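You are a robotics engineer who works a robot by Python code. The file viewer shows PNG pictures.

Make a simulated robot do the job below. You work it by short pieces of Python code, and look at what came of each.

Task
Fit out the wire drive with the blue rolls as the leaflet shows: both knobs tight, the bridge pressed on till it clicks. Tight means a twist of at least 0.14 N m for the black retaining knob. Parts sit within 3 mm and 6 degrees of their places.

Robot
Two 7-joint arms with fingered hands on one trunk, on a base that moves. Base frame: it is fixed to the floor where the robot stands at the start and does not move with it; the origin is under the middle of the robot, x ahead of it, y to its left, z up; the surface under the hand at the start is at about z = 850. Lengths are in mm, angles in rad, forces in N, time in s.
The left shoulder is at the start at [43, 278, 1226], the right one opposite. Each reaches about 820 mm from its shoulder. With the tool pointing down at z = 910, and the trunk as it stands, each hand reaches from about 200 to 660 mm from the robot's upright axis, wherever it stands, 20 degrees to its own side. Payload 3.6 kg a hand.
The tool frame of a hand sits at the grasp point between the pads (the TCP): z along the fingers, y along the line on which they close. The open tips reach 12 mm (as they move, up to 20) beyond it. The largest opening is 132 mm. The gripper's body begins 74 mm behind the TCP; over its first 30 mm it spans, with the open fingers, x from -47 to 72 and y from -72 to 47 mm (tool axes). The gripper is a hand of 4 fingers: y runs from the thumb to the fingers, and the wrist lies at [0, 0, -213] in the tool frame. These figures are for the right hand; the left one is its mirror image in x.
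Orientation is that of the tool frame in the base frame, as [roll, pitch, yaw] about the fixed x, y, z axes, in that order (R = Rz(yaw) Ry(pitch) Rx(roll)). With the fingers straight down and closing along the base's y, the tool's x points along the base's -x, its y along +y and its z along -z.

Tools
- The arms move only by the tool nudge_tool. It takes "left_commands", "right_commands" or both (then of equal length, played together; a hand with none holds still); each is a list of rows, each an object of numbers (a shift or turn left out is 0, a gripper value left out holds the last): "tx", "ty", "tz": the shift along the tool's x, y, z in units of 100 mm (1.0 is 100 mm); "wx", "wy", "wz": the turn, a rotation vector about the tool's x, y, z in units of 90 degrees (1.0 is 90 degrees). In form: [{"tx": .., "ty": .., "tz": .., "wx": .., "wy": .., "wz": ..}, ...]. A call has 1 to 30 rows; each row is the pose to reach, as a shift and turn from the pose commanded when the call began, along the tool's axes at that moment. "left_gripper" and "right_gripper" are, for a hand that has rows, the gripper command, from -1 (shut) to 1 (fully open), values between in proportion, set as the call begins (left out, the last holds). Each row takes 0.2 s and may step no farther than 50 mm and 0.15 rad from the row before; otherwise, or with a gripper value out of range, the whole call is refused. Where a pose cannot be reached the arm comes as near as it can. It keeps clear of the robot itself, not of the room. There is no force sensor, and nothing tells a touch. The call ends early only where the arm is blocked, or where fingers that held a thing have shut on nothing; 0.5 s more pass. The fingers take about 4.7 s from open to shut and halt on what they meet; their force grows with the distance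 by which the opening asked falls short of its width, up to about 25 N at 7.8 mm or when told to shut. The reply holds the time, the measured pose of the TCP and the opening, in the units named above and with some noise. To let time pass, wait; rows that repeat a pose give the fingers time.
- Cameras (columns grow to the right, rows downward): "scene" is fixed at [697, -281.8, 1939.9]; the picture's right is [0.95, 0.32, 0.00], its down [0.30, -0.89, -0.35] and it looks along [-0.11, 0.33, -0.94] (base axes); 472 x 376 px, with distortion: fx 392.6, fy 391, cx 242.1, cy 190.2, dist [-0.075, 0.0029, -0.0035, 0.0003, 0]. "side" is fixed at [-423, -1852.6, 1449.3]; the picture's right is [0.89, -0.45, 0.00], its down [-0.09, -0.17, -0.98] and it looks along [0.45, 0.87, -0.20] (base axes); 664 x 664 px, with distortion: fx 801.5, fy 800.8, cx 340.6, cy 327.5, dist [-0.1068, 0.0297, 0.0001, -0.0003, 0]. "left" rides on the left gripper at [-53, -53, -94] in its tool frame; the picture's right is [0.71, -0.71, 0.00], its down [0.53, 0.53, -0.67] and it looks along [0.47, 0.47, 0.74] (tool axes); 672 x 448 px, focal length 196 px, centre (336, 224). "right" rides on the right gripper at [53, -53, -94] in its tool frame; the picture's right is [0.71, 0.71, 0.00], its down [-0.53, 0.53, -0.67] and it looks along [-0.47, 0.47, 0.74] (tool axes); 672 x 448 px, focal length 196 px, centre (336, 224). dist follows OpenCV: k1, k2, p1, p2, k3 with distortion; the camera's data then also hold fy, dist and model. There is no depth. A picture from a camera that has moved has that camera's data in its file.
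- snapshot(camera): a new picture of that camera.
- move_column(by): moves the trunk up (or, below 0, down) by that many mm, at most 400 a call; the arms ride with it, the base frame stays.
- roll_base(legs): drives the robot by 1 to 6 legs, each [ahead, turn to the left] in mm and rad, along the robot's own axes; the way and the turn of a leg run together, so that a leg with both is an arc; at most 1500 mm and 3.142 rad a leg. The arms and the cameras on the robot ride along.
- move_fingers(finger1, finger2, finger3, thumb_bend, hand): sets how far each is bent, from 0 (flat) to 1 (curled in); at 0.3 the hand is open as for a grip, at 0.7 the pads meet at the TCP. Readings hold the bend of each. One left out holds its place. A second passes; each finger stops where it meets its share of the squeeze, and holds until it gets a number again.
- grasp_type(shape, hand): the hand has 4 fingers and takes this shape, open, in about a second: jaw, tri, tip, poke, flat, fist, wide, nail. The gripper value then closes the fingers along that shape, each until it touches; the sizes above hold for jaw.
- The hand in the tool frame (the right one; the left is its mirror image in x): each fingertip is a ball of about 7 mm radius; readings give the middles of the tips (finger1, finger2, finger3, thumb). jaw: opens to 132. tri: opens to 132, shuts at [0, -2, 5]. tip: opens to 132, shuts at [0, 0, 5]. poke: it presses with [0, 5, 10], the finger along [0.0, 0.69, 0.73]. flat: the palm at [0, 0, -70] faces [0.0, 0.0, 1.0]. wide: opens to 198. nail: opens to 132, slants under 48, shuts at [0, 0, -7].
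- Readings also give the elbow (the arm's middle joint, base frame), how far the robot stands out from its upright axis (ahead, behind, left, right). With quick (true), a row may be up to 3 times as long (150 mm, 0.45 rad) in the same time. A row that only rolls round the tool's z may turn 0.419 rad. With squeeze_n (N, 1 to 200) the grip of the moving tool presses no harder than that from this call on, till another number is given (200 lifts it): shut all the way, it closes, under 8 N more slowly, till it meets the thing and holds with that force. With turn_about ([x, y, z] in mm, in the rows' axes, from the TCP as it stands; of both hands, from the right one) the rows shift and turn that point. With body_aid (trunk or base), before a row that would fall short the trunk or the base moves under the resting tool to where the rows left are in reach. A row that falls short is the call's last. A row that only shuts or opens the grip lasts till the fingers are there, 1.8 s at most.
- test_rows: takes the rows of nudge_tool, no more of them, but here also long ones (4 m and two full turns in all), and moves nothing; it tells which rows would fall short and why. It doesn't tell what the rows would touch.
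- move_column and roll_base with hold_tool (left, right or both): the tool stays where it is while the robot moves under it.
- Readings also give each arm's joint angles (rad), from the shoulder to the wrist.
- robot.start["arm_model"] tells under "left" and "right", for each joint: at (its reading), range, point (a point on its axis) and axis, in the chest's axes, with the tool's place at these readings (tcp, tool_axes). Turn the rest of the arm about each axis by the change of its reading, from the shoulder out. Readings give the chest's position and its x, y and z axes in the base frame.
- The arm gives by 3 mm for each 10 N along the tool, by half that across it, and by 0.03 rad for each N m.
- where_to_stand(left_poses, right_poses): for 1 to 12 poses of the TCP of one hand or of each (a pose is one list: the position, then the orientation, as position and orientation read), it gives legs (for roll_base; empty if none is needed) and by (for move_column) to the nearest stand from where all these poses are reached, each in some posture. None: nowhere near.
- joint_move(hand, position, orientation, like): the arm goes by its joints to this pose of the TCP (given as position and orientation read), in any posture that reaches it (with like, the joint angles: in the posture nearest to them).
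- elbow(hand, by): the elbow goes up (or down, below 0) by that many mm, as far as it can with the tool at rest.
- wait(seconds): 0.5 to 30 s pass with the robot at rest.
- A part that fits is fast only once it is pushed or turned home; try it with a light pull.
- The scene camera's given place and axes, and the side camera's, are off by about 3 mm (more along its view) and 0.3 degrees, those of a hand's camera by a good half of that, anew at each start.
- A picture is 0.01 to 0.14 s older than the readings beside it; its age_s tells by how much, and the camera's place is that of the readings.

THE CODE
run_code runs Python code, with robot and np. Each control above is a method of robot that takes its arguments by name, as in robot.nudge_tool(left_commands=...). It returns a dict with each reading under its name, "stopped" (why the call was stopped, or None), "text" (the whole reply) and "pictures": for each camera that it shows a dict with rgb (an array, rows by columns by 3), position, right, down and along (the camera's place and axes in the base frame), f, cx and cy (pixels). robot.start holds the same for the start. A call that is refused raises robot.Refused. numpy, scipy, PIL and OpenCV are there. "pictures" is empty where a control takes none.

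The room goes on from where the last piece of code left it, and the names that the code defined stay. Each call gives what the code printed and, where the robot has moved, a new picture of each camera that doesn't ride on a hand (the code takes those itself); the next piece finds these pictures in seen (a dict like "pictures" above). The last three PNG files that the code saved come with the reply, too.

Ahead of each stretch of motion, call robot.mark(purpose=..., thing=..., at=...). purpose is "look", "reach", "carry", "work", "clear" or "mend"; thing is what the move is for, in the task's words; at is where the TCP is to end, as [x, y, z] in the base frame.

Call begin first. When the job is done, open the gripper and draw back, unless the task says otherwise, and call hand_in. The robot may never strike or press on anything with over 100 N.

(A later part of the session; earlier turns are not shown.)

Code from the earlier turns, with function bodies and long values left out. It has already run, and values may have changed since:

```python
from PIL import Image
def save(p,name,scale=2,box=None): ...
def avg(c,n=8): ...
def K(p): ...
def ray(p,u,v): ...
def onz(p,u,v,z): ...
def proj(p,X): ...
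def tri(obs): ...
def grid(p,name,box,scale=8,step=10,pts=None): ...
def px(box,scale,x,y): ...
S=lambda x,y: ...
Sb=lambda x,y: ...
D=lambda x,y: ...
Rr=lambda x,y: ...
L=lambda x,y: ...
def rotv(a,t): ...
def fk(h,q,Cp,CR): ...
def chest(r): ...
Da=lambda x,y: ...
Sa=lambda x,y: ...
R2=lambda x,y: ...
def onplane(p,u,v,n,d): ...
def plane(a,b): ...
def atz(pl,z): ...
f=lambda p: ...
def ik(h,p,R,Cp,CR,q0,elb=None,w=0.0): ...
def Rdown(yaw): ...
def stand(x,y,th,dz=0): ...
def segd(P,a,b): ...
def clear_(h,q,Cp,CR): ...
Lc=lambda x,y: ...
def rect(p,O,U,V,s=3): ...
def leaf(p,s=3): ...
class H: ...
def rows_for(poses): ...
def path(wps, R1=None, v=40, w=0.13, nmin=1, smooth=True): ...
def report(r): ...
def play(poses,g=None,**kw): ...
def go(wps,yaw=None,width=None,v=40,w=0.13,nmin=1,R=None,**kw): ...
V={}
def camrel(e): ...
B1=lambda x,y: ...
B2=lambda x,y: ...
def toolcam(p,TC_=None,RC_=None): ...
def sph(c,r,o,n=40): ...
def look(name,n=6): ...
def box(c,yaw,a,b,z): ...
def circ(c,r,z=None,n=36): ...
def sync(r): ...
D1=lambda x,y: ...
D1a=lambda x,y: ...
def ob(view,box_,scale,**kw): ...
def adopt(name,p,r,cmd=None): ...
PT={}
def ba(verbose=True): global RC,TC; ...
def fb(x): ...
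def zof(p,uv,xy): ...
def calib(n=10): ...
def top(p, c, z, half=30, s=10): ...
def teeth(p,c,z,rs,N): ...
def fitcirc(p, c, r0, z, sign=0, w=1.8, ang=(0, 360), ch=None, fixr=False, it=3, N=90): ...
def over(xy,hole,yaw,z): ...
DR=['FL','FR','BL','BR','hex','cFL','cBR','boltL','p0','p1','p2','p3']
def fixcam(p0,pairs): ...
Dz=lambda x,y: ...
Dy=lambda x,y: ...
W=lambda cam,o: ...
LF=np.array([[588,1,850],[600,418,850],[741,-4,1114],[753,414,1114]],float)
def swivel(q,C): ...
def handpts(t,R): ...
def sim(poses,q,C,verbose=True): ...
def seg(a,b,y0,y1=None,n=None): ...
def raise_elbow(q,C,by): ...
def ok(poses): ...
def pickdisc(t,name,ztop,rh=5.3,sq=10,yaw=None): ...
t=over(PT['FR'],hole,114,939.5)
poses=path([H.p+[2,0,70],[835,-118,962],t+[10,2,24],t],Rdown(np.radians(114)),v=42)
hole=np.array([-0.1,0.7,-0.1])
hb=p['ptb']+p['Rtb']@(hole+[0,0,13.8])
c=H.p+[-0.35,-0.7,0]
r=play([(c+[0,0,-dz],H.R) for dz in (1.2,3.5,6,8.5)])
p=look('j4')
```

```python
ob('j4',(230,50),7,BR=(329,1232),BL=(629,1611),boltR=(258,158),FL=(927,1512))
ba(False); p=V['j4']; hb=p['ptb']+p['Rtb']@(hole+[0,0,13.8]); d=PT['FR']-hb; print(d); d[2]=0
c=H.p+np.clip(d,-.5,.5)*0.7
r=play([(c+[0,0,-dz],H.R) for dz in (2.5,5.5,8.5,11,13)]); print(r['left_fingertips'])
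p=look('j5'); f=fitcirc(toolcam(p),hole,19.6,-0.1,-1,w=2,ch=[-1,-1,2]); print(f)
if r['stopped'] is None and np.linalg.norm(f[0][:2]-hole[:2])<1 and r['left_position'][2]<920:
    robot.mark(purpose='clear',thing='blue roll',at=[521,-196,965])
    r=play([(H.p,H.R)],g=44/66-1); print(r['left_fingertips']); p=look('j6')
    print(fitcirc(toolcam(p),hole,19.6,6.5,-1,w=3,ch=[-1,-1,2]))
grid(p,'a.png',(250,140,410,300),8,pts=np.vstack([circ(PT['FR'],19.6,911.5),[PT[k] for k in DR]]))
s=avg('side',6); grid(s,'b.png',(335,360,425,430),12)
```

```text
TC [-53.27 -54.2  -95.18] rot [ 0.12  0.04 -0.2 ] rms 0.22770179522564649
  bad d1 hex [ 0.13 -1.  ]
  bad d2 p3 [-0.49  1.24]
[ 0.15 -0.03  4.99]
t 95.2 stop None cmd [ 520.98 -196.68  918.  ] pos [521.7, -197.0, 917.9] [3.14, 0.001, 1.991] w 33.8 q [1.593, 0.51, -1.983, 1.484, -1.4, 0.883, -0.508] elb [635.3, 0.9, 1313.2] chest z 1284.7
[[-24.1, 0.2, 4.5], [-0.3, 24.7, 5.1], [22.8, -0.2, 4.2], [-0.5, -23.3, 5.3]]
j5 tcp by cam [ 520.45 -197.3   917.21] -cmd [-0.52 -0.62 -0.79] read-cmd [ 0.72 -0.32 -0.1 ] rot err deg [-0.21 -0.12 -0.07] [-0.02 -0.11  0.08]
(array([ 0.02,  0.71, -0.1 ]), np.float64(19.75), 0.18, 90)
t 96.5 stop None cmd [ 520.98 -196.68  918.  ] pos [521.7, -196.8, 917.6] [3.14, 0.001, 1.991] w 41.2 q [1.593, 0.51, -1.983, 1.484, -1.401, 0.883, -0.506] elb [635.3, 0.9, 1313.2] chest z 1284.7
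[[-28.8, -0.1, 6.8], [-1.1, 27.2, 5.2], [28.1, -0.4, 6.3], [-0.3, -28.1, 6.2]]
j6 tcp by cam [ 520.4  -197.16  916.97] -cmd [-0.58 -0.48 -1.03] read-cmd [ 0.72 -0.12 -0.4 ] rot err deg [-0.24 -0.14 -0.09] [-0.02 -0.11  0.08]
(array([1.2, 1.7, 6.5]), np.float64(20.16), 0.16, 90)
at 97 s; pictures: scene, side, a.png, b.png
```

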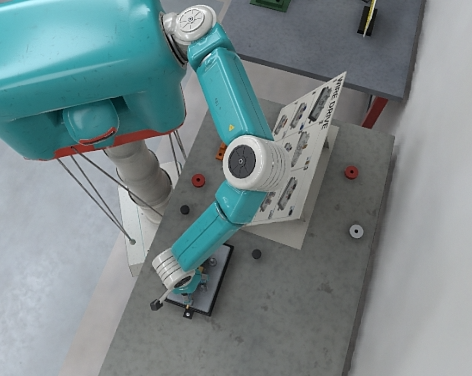

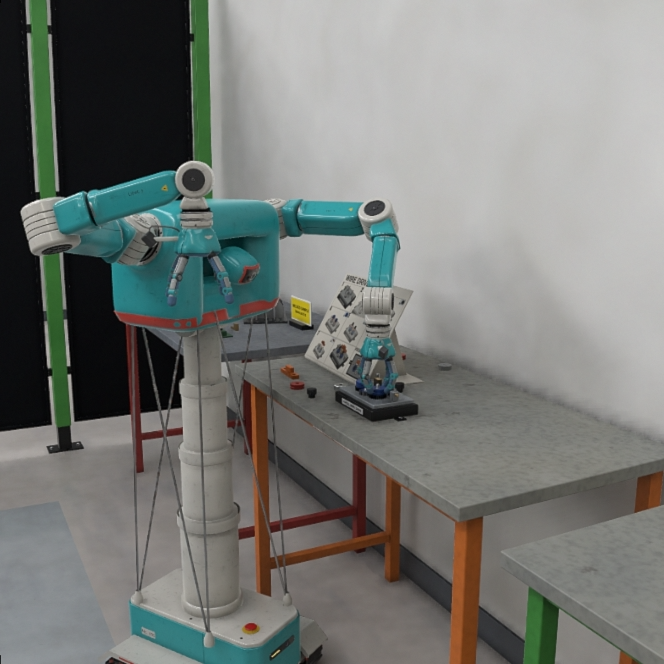

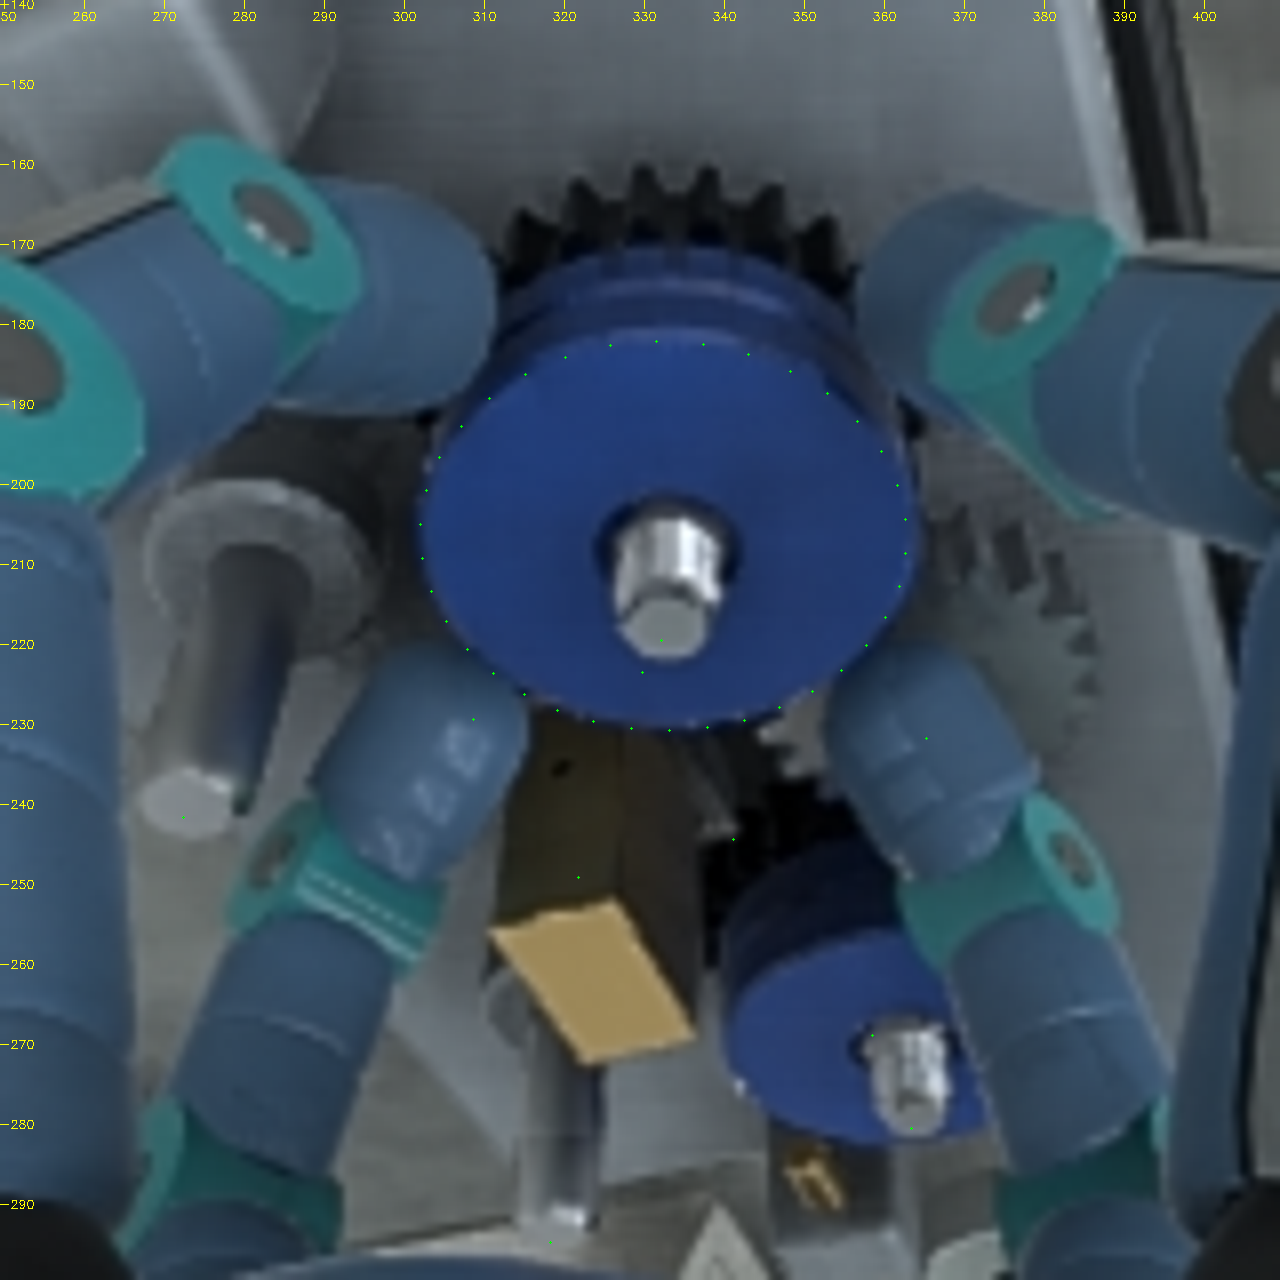

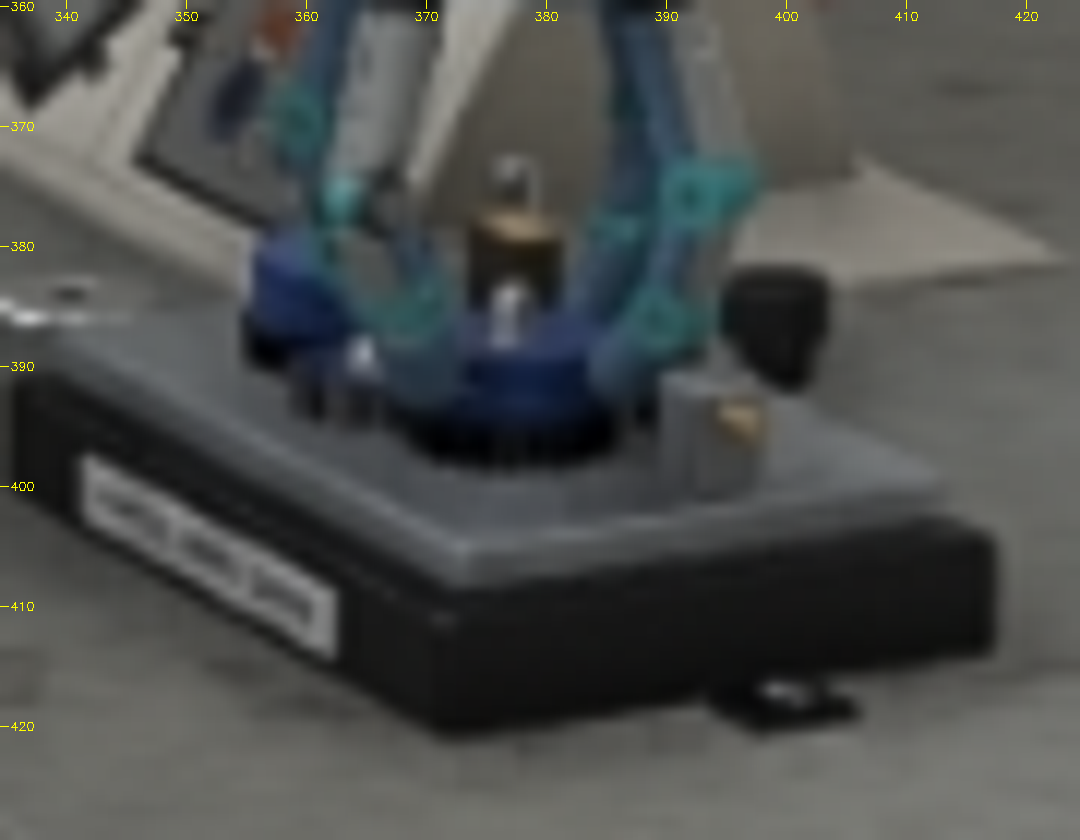

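```python
ob('j6',(250,140),8,FR=(665,627),BR=(187,803),BL=(555,1228),FL=(917,1117))
ob('e7',(0,0),2,knob2=(638,493),hex=(537,278),FR=(434,294),BL=(578,421),red=(1021,301),bh0=(1076,396),boltL=(714,367),knob1=(899,229))
ob('d1',(0,0),2,knob1=(905,196))
ba(False); print(PT['knob2'],PT['knob1'],PT['FR'],PT['FL'],PT['BL'],PT['BR'],PT['u1'],PT['red'])
print('foot',onz(V['j1'],*px((0,0),2,910,122),852),onz(V['j1'],*px((0,0),2,1343,195),852),onz(V['j1'],*px((0,0),2,940,392),852))
nL=np.cross(LF[1]-LF[0],LF[2]-LF[0]); print('edge',[onplane(V['e7'],*px((0,0),2,*xy),nL,nL@LF[0]) for xy in [(742,432),(716,615)]])
C=chest(H.r); k2=PT['knob2']; k1=PT['knob1']
poses=path([H.p+[0,0,45],[660,-95,935],[k2[0],k2[1],895]],Rdown(np.radians(142)),v=35)
q=sim(poses+seg([k2[0],k2[1],895],[k2[0],k2[1],871],142),H.r['left_joint angles'],C); print(ok(poses+seg([k2[0],k2[1],895],[k2[0],k2[1],871],142)))
for t,y in ((k1,135),([537,33],90)):
    ps=seg(H.p,H.p+[0,0,45],114)+seg(H.p+[0,0,45],[t[0],t[1],930],114,y)+seg([t[0],t[1],930],[t[0],t[1],864],y)
    sim(ps,H.r['left_joint angles'],C,False); print(ok(ps))
grid(V['e7'],'a.png',(290,200,400,320),8)
```

```text
TC [-53.38 -54.35 -95.42] rot [ 0.1   0.02 -0.23] rms 0.23523120288948823
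  bad d1 hex [ 0.13 -1.06]
  bad d2 p3 [-0.49  1.2 ]
[666.83 -61.16 871.82] [431.79  -1.68 872.73] [ 521.91 -195.89  921.88] [ 522.08 -123.94  921.89] [ 563.15 -123.94  926.84] [ 562.94 -196.04  926.87] [502.66 101.89 849.96] [435.53  98.32 863.41]
foot [780.45  -8.41 852.  ] [639.09  -3.82 852.  ] [722.96  76.71 852.  ]
edge [array([589.54,  -1.57, 852.78]), array([657.07,  -3.36, 969.28])]
[ 521. -196.  940.] [ 1.63  0.54 -1.97  1.52 -1.38  0.9  -0.47] e0.0 arm 174 hand 171 [ 636.    5. 1327.] 35
[ 536. -186.  956.] [ 1.66  0.61 -1.98  1.59 -1.37  0.91 -0.43] e0.0 arm 173 hand 160 [ 648.   17. 1342.] 36
[ 559. -169.  955.] [ 1.66  0.68 -2.    1.64 -1.39  0.88 -0.4 ] e0.0 arm 158 hand 134 [ 664.   34. 1346.] 37
[ 585. -150.  950.] [ 1.65  0.75 -2.03  1.67 -1.41  0.86 -0.37] e0.0 arm 138 hand 106 [ 679.   52. 1348.] 38
[ 610. -131.  945.] [ 1.63  0.82 -2.06  1.7  -1.42  0.83 -0.35] e0.0 arm 116 hand 79 [ 693.   70. 1348.] 39
[ 635. -112.  939.] [ 1.61  0.89 -2.09  1.72 -1.44  0.81 -0.35] e0.0 arm 92 hand 55 [ 705.   89. 1348.] 40
[655. -93. 929.] [ 1.59  0.94 -2.12  1.73 -1.46  0.78 -0.33] e0.0 arm 67 hand 34 [ 714.  105. 1344.] 41
[664. -75. 912.] [ 1.56  0.97 -2.15  1.74 -1.5   0.74 -0.27] e0.0 arm 46 hand 16 [ 719.  114. 1337.] 43
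[667. -61. 895.] [ 1.52  0.97 -2.17  1.75 -1.55  0.7  -0.21] e0.0 arm 32 hand 2 [ 722.  118. 1328.] 44
[667. -61. 871.] [ 1.47  0.93 -2.17  1.69 -1.57  0.66 -0.2 ] e0.0 arm 22 hand 2 [ 719.  111. 1311.] 45
True
  min arm 111 hand 104 err 0.0 end [ 1.43  0.55 -2.1   2.16 -2.2   0.94  0.78] [ 654.   24. 1261.] 28 arm 111
True
  min arm 89 hand 9 err 0.0 end [ 1.42  0.89 -2.22  2.2  -2.26  0.79 -0.27] [ 717.  105. 1292.] 40 arm 89
True
at 97 s; pictures: scene, side, a.png
```

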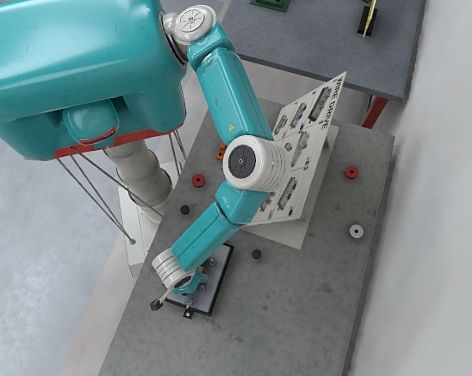

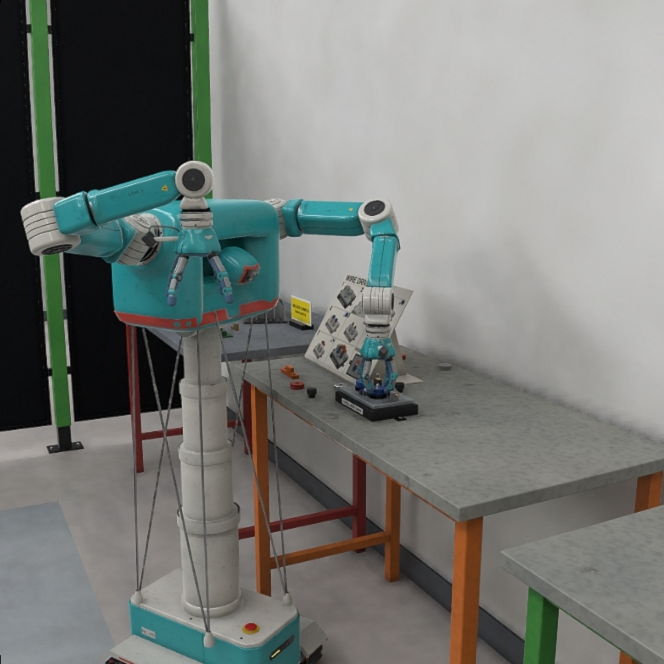

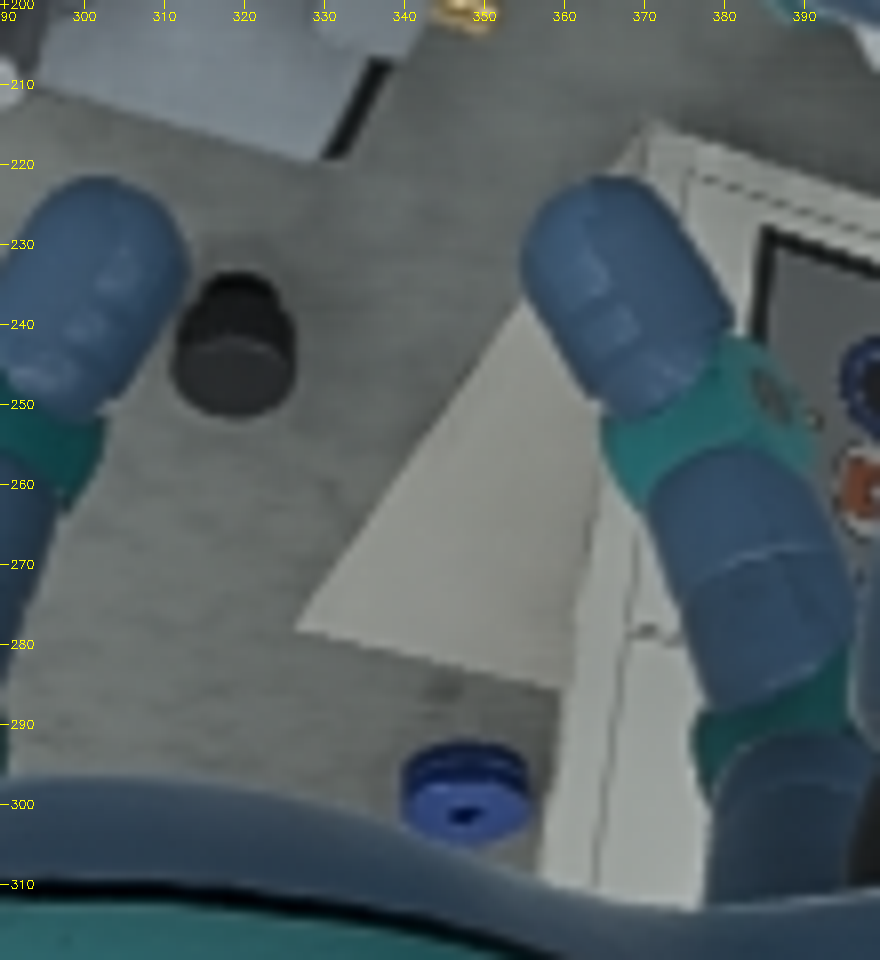

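```python
LF[:,1]-=3
LFP=np.array([(1-t)*((1-s)*LF[0]+s*LF[1])+t*((1-s)*LF[2]+s*LF[3]) for s in np.linspace(0,1,43) for t in np.linspace(0,1,41)])
poses=path([H.p+[0,0,45],[625,-125,945],[k2[0]-2,k2[1]-22,897],[k2[0],k2[1]-2,891]],Rdown(np.radians(172)),v=32)
q=sim(poses+seg([k2[0],k2[1],891],[k2[0],k2[1],872],172),H.r['left_joint angles'],C,False)
t,R,pts,ax=fk('left',q,*C); print('forearm axis to leaflet',segd(LFP,pts[4],pts[5]),pts[4],ax[5])
robot.mark(purpose='reach',thing='black retaining knob',at=[float(k2[0]),float(k2[1]),872])
if segd(LFP,pts[4],pts[5])>58 and ok(poses):
    r=play(poses); print(r['left_fingertips'])
    p=look('k1'); save(p,'a.png',2); grid(p,'b.png',(290,150,380,240),11,pts=circ(k2,12.5))
    s=avg('scene',4); grid(s,'c.png',(210,170,330,290),8)
```

```text
min arm 22 hand -1 err 0.0 end [ 1.5   0.92 -2.21  1.69 -1.55  0.64  0.32] [ 717.  106. 1316.] 47 arm 22
forearm axis to leaflet 64.05782723351342 [ 718.46   43.2  1242.47] [ 0.9  -0.44 -0.  ]
t 98.9 stop None cmd [666.83 -63.16 891.  ] pos [667.6, -62.7, 891.2] [3.14, -0.004, 3.006] w 41.9 q [1.517, 0.962, -2.166, 1.728, -1.536, 0.695, 0.304] elb [719.2, 117.2, 1326.4] chest z 1284.5
[[-29.2, -0.7, 6.1], [-1.1, 27.2, 5.2], [28.1, -0.4, 6.3], [-0.3, -28.1, 6.2]]
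k1 tcp by cam [667.35 -61.89 890.82] -cmd [ 0.52  1.26 -0.18] read-cmd [0.77 0.46 0.2 ] rot err deg [-0.02  0.17  0.16] [0.12 0.21 0.23]
at 99 s; pictures: scene, side, a.png, b.png, c.png
```

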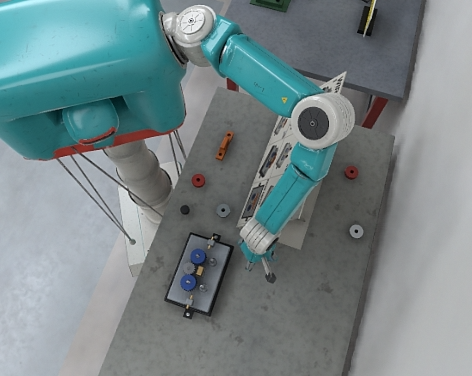

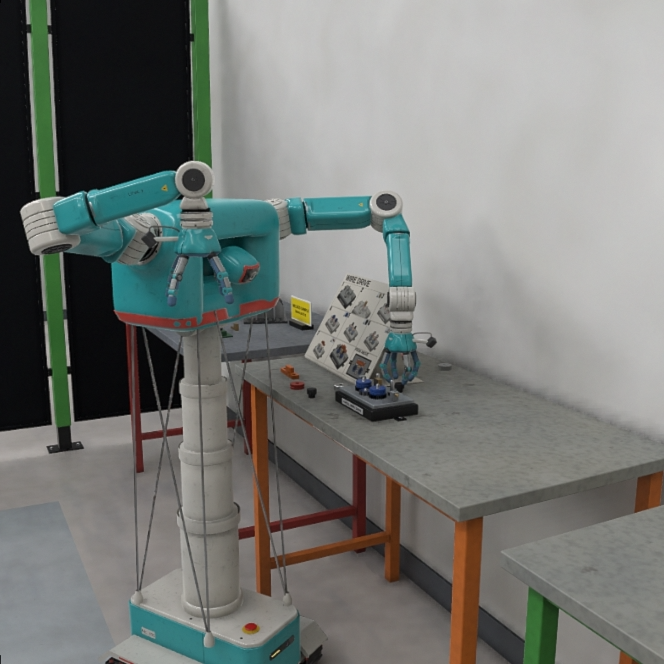

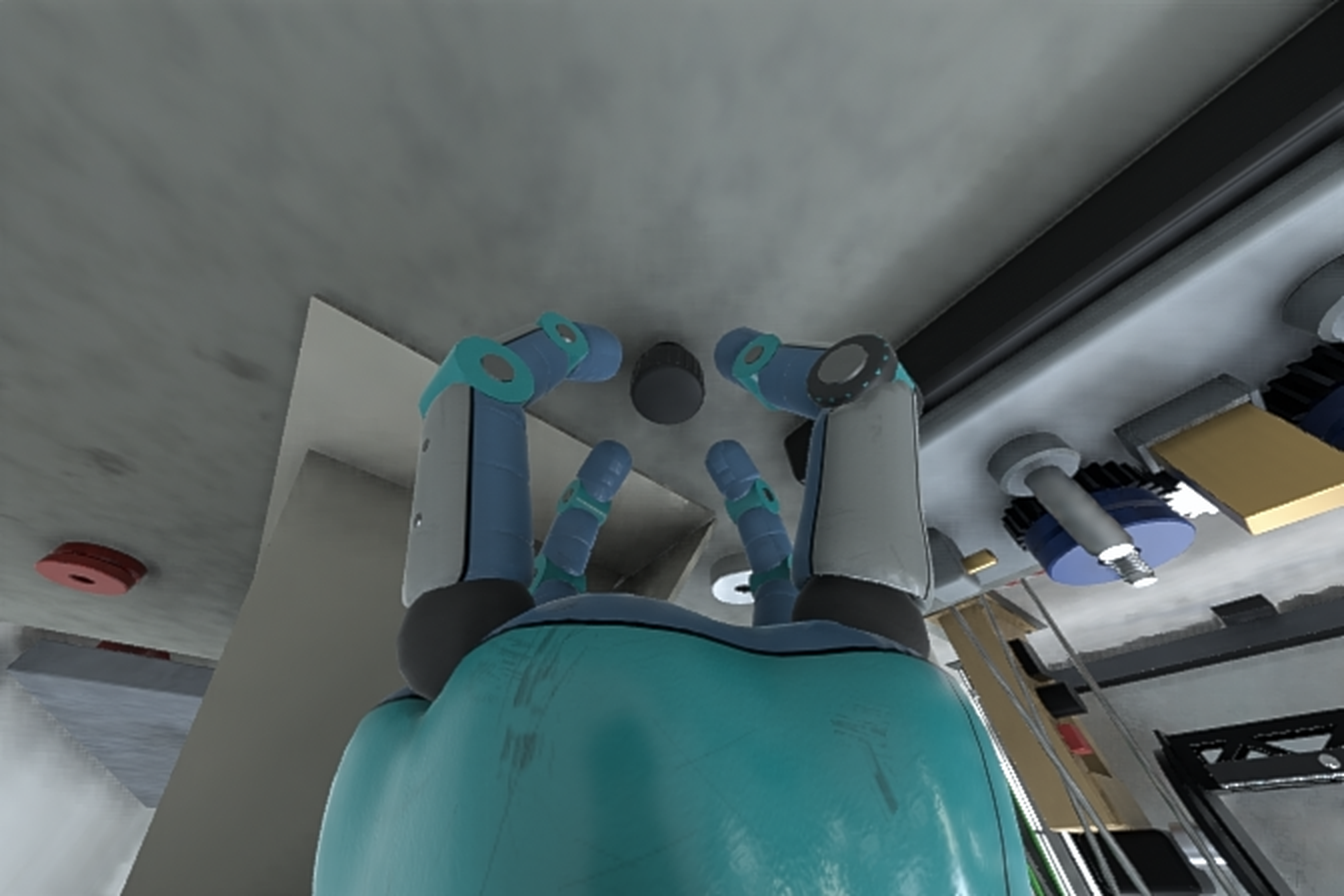

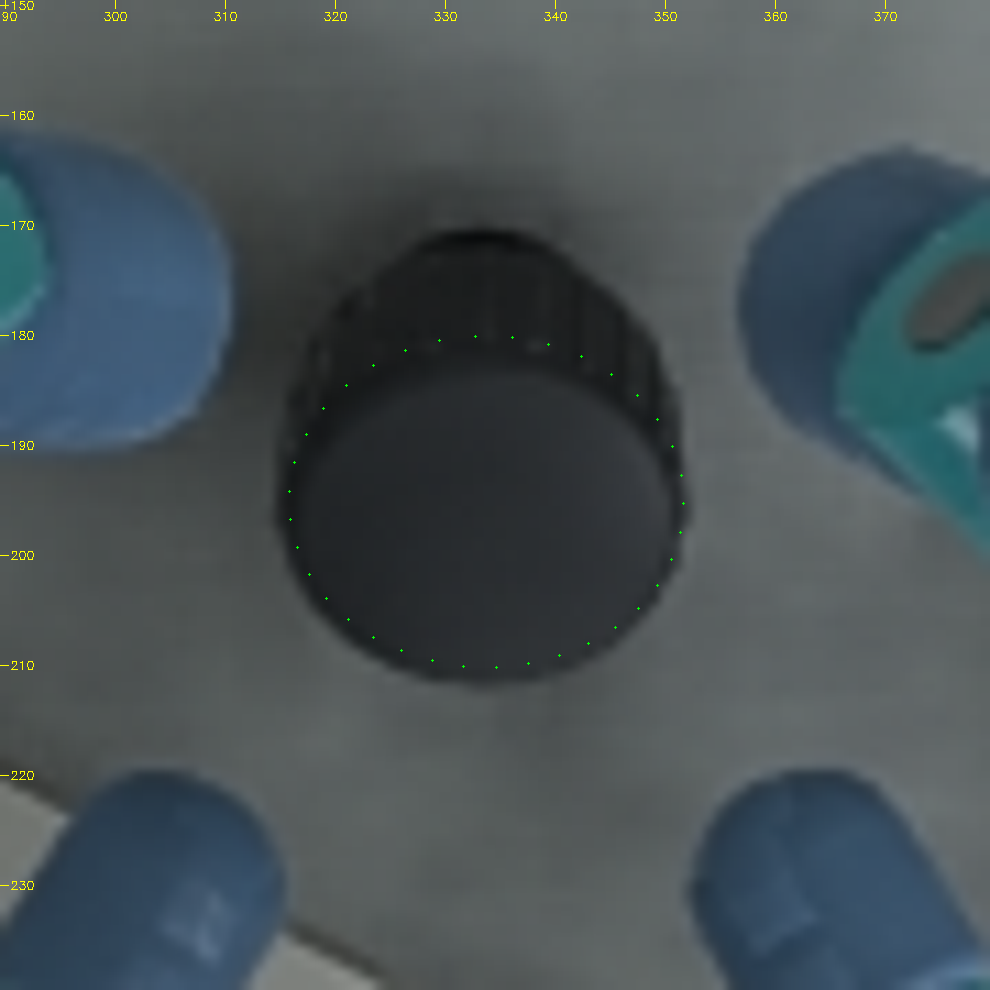

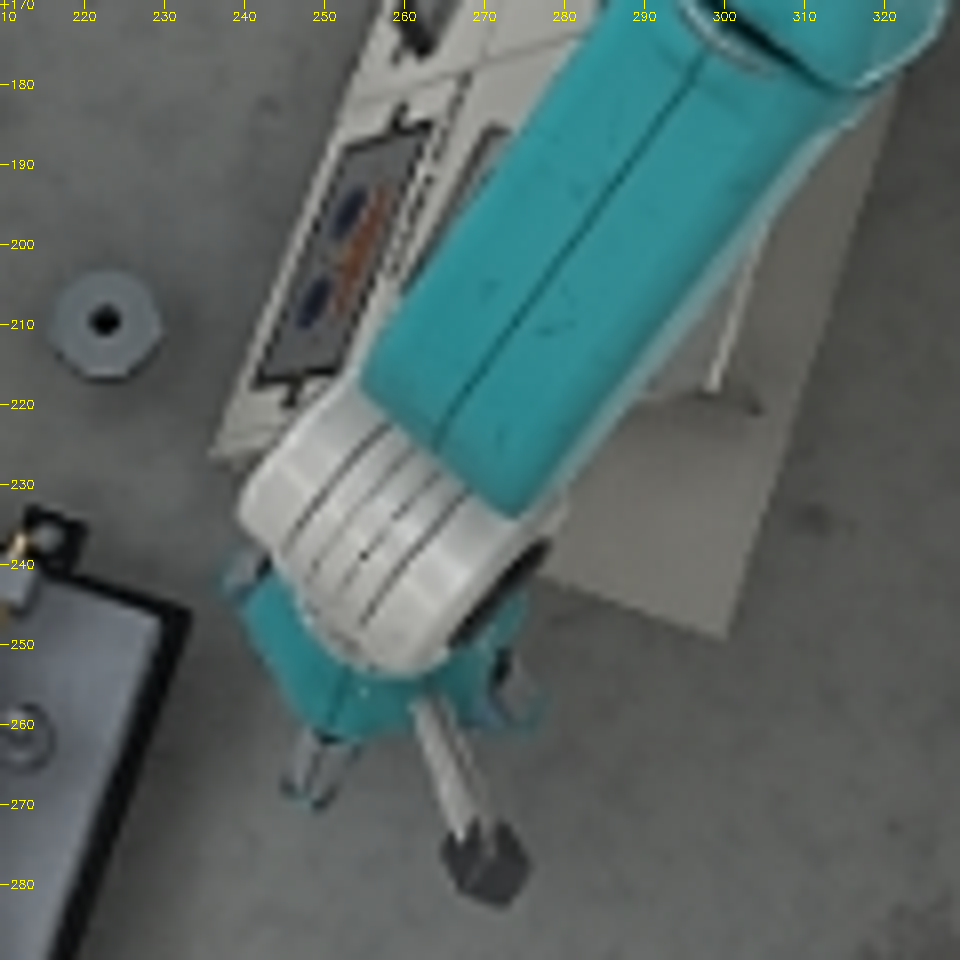

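```python
ob('k1',(290,150),11,knob2=(486,529)); ba(False); p=V['k1']; k2=PT['knob2']; print(k2,p['ptb'])
print(fitcirc(p,k2,12.9,k2[2]-1,1,w=1.5,ang=(40,215)))
print('neck foot',onz(p,*px((290,150),11,483,228),850))
grid(p,'a.png',(490,220,610,310),10)
im=np.clip(p['rgb'][160:220,305:365].astype(float)*4,0,255).astype(np.uint8); save(im,'b.png',14)
```

```text
TC [-53.43 -54.36 -95.43] rot [ 0.09  0.03 -0.24] rms 0.23454897080090334
  bad d1 hex [ 0.13 -1.06]
  bad d2 p3 [-0.49  1.2 ]
[666.44 -61.22 872.19] [667.56 -62.74 890.73]
(array([666.18, -60.48, 871.19]), np.float64(12.84), 0.07, 90)
neck foot [672.35 -68.55 850.  ]
at 99 s; pictures: a.png, b.png
```

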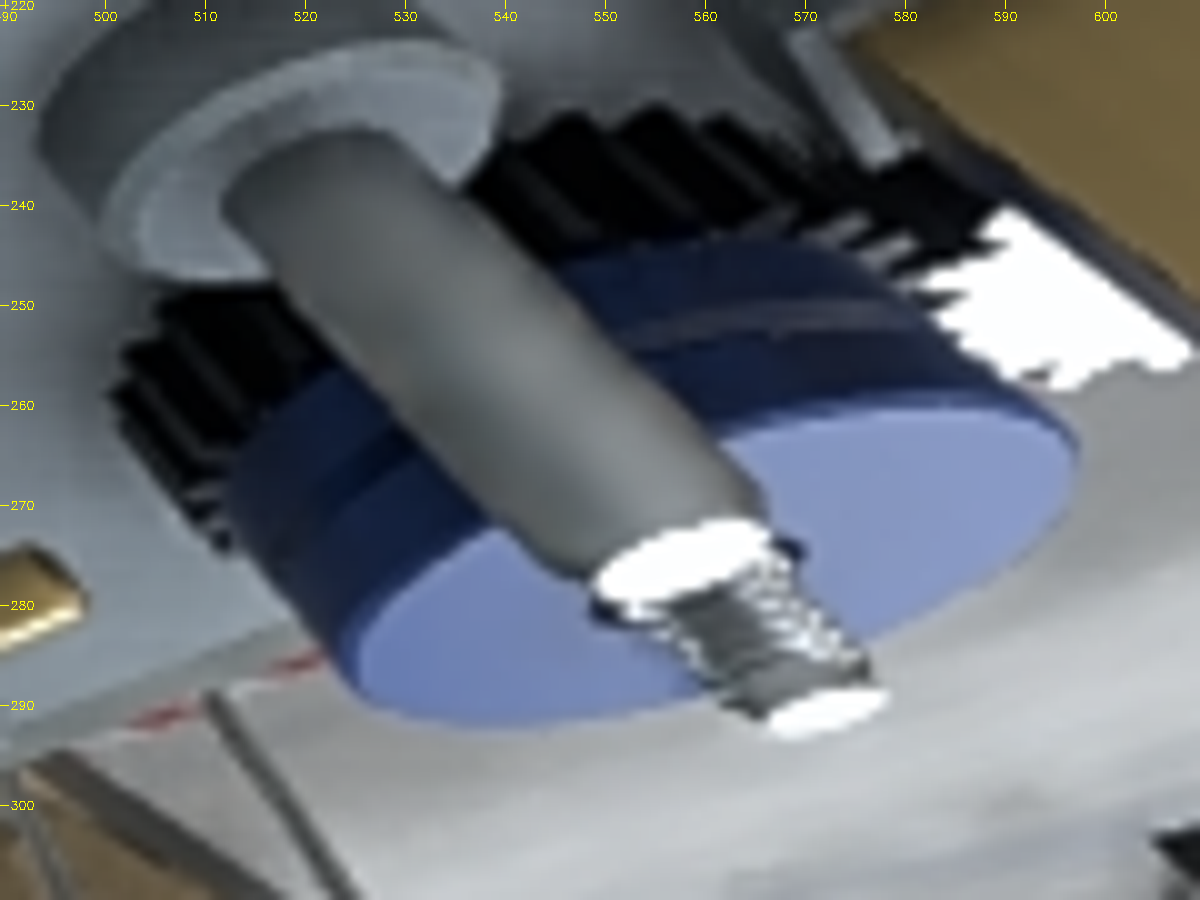

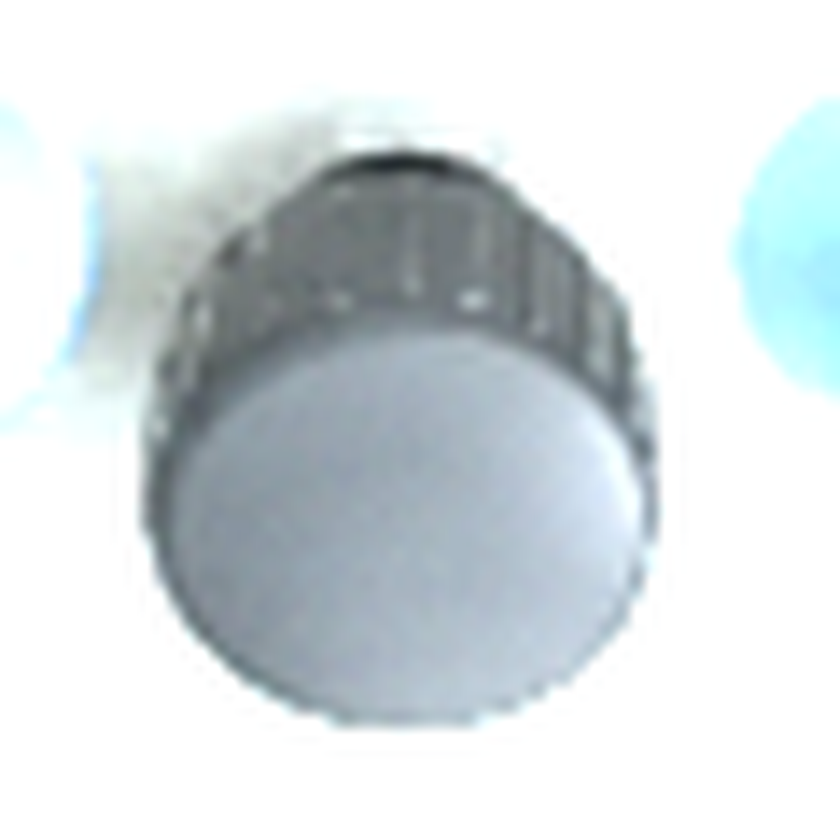

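```python
def bright(p,box=(295,160,375,245),gain=4,s=9):
    im=np.clip(p['rgb'][box[1]:box[3],box[0]:box[2]].astype(float)*gain,0,255).astype(np.uint8)
    return np.array(Image.fromarray(im).resize((im.shape[1]*s,im.shape[0]*s),Image.BICUBIC))
r=go([665.9,-61.2,871.8],v=10)
p=look('k2'); print(fitcirc(toolcam(p),[0,0],12.85,0.5,1,w=2,ang=(-45,135)))
r=play([(H.p,H.R)],g=-1,squeeze_n=14); print(r['left_fingertips'])
p=look('k3',10)
grid(toolcam(p),'a.png',(290,160,380,250),11,pts=np.vstack([circ([0,0.5,0.5],12.85),circ([0,.5,21.8],9.3)]))
Image.fromarray(np.hstack([bright(V['k2']),bright(p)])).save('b.png')
```

```text
t 99.8 stop None cmd [665.9 -61.2 871.8] pos [664.6, -61.3, 871.4] [3.137, -0.004, 3.004] w 41.9 q [1.475, 0.93, -2.168, 1.695, -1.56, 0.67, 0.318] elb [721.8, 111.4, 1310.7] chest z 1284.4
k2 tcp by cam [665.86 -60.76 871.19] -cmd [-0.04  0.44 -0.61] read-cmd [-1.3 -0.1 -0.4] rot err deg [0.22 0.2  0.1 ] [0.29 0.19 0.12]
(array([-0.08,  0.94,  0.5 ]), np.float64(13.02), 0.1, 90)
t 101.3 stop None cmd [665.9 -61.2 871.8] pos [664.9, -61.5, 871.8] [3.139, -0.004, 3.004] w 22.4 q [1.477, 0.93, -2.168, 1.695, -1.56, 0.67, 0.318] elb [721.8, 111.4, 1310.7] chest z 1284.4
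[[-17.0, 0.0, 5.7], [0.7, 16.9, 3.6], [16.4, 0.4, 4.4], [0.4, -16.5, 3.3]]
k3 tcp by cam [666.14 -60.53 872.11] -cmd [0.24 0.67 0.31] read-cmd [-1.  -0.3  0. ] rot err deg [0.03 0.23 0.17] [0.18 0.21 0.12]
at 101 s; pictures: scene, side, a.png, b.png
```

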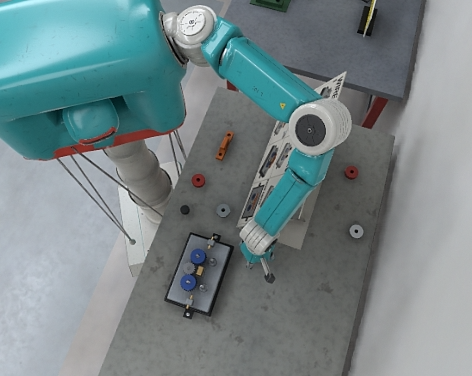

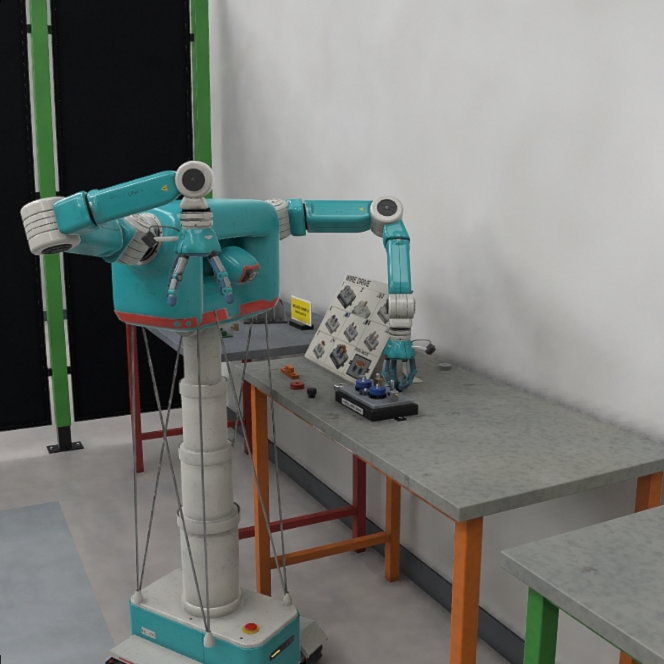

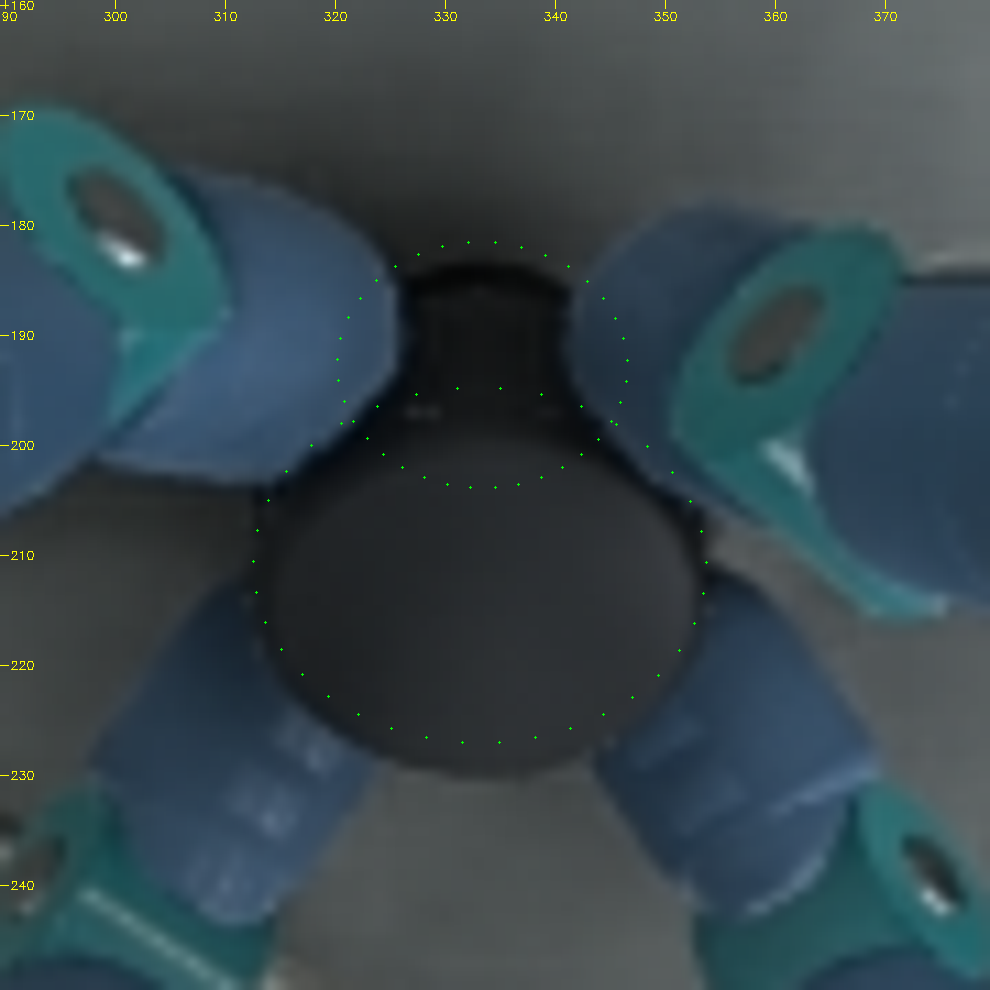

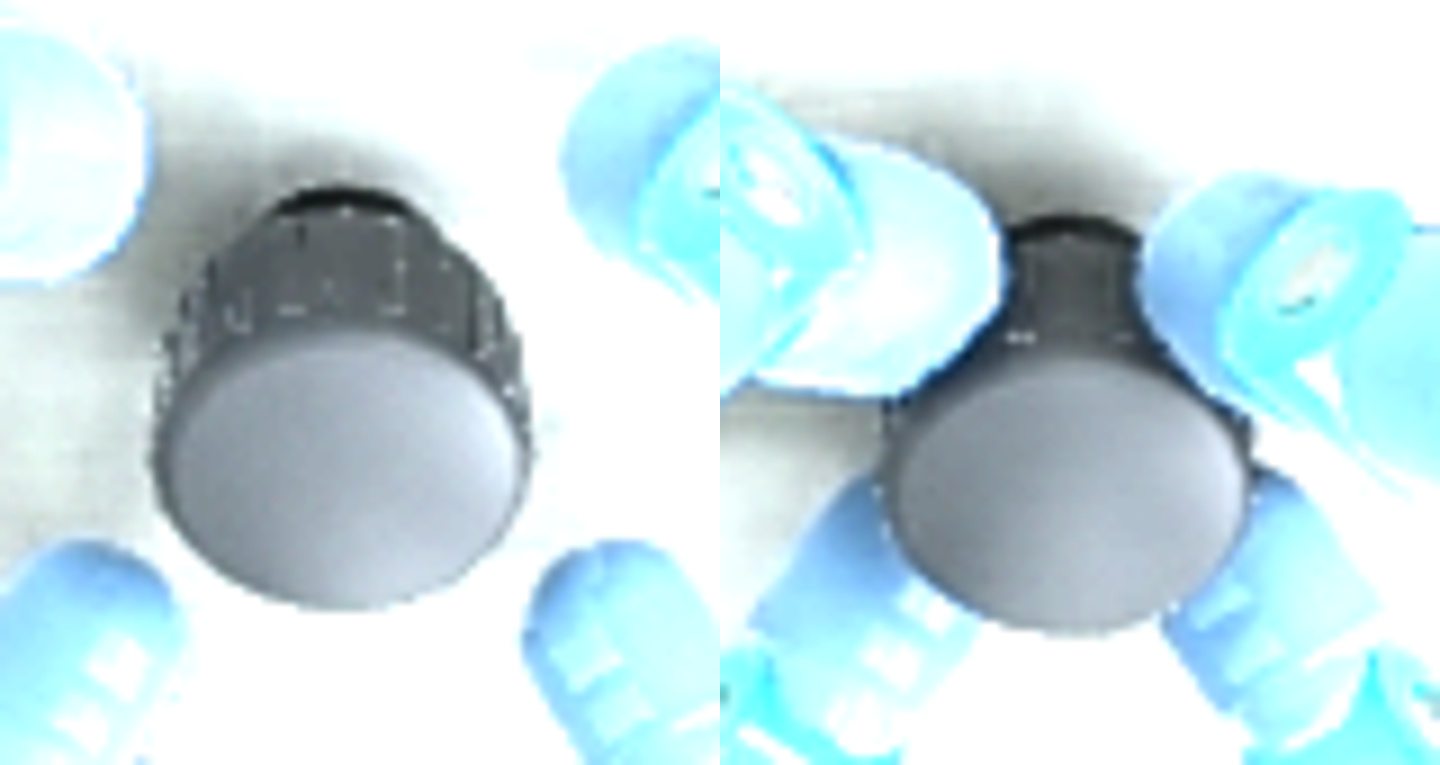

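```python
KN=np.array([0,0.6,-2.7])
t=over(PT['FR'],KN,305,945.5)
robot.mark(purpose='carry',thing='black retaining knob',at=[float(t[0]),float(t[1]),938])
poses=path([H.p+[0,-2,25],[655,-112,920],[590,-160,966],t+[3,2,20],t],Rdown(np.radians(305)),v=35,w=0.145)
print(len(poses)); sim(poses,H.r['left_joint angles'],chest(H.r),False)
if ok(poses):
    r=play(poses); print(r['left_fingertips'], r["left joints allow a turn about the tool's z of"])
    p=look('k4',10); grid(p,'a.png',(150,0,520,300),4,20,pts=[PT[k] for k in DR])
    grid(toolcam(p),'b.png',(290,160,380,250),11,pts=np.vstack([circ(KN+[0,0,1],12.9),circ(KN+[0,0,22.3],9.3)]))
```

```text
19
  min arm 26 hand -1 err 0.0 end [ 1.78  0.47 -2.18  1.52 -1.16  0.75  2.75] [ 610.   -9. 1362.] 49 arm 202
t 105.5 stop None cmd [ 522.39 -195.53  945.5 ] pos [522.5, -195.7, 946.0] [-3.14, -0.005, -0.958] w 22.6 q [1.768, 0.483, -2.152, 1.534, -1.192, 0.766, 2.773] elb [613.1, -9.2, 1359.1] chest z 1283.8
[[-17.0, 0.0, 5.7], [0.7, 16.9, 3.6], [16.4, 0.4, 4.4], [0.4, -16.5, 3.3]] [5.76, -0.698]
k4 tcp by cam [ 522.15 -193.83  944.3 ] -cmd [-0.24  1.7  -1.2 ] read-cmd [ 0.11 -0.17  0.5 ] rot err deg [-0.04 -0.23  0.22] [-0.18 -0.24  0.11]
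at 106 s; pictures: scene, side, a.png, b.png
```

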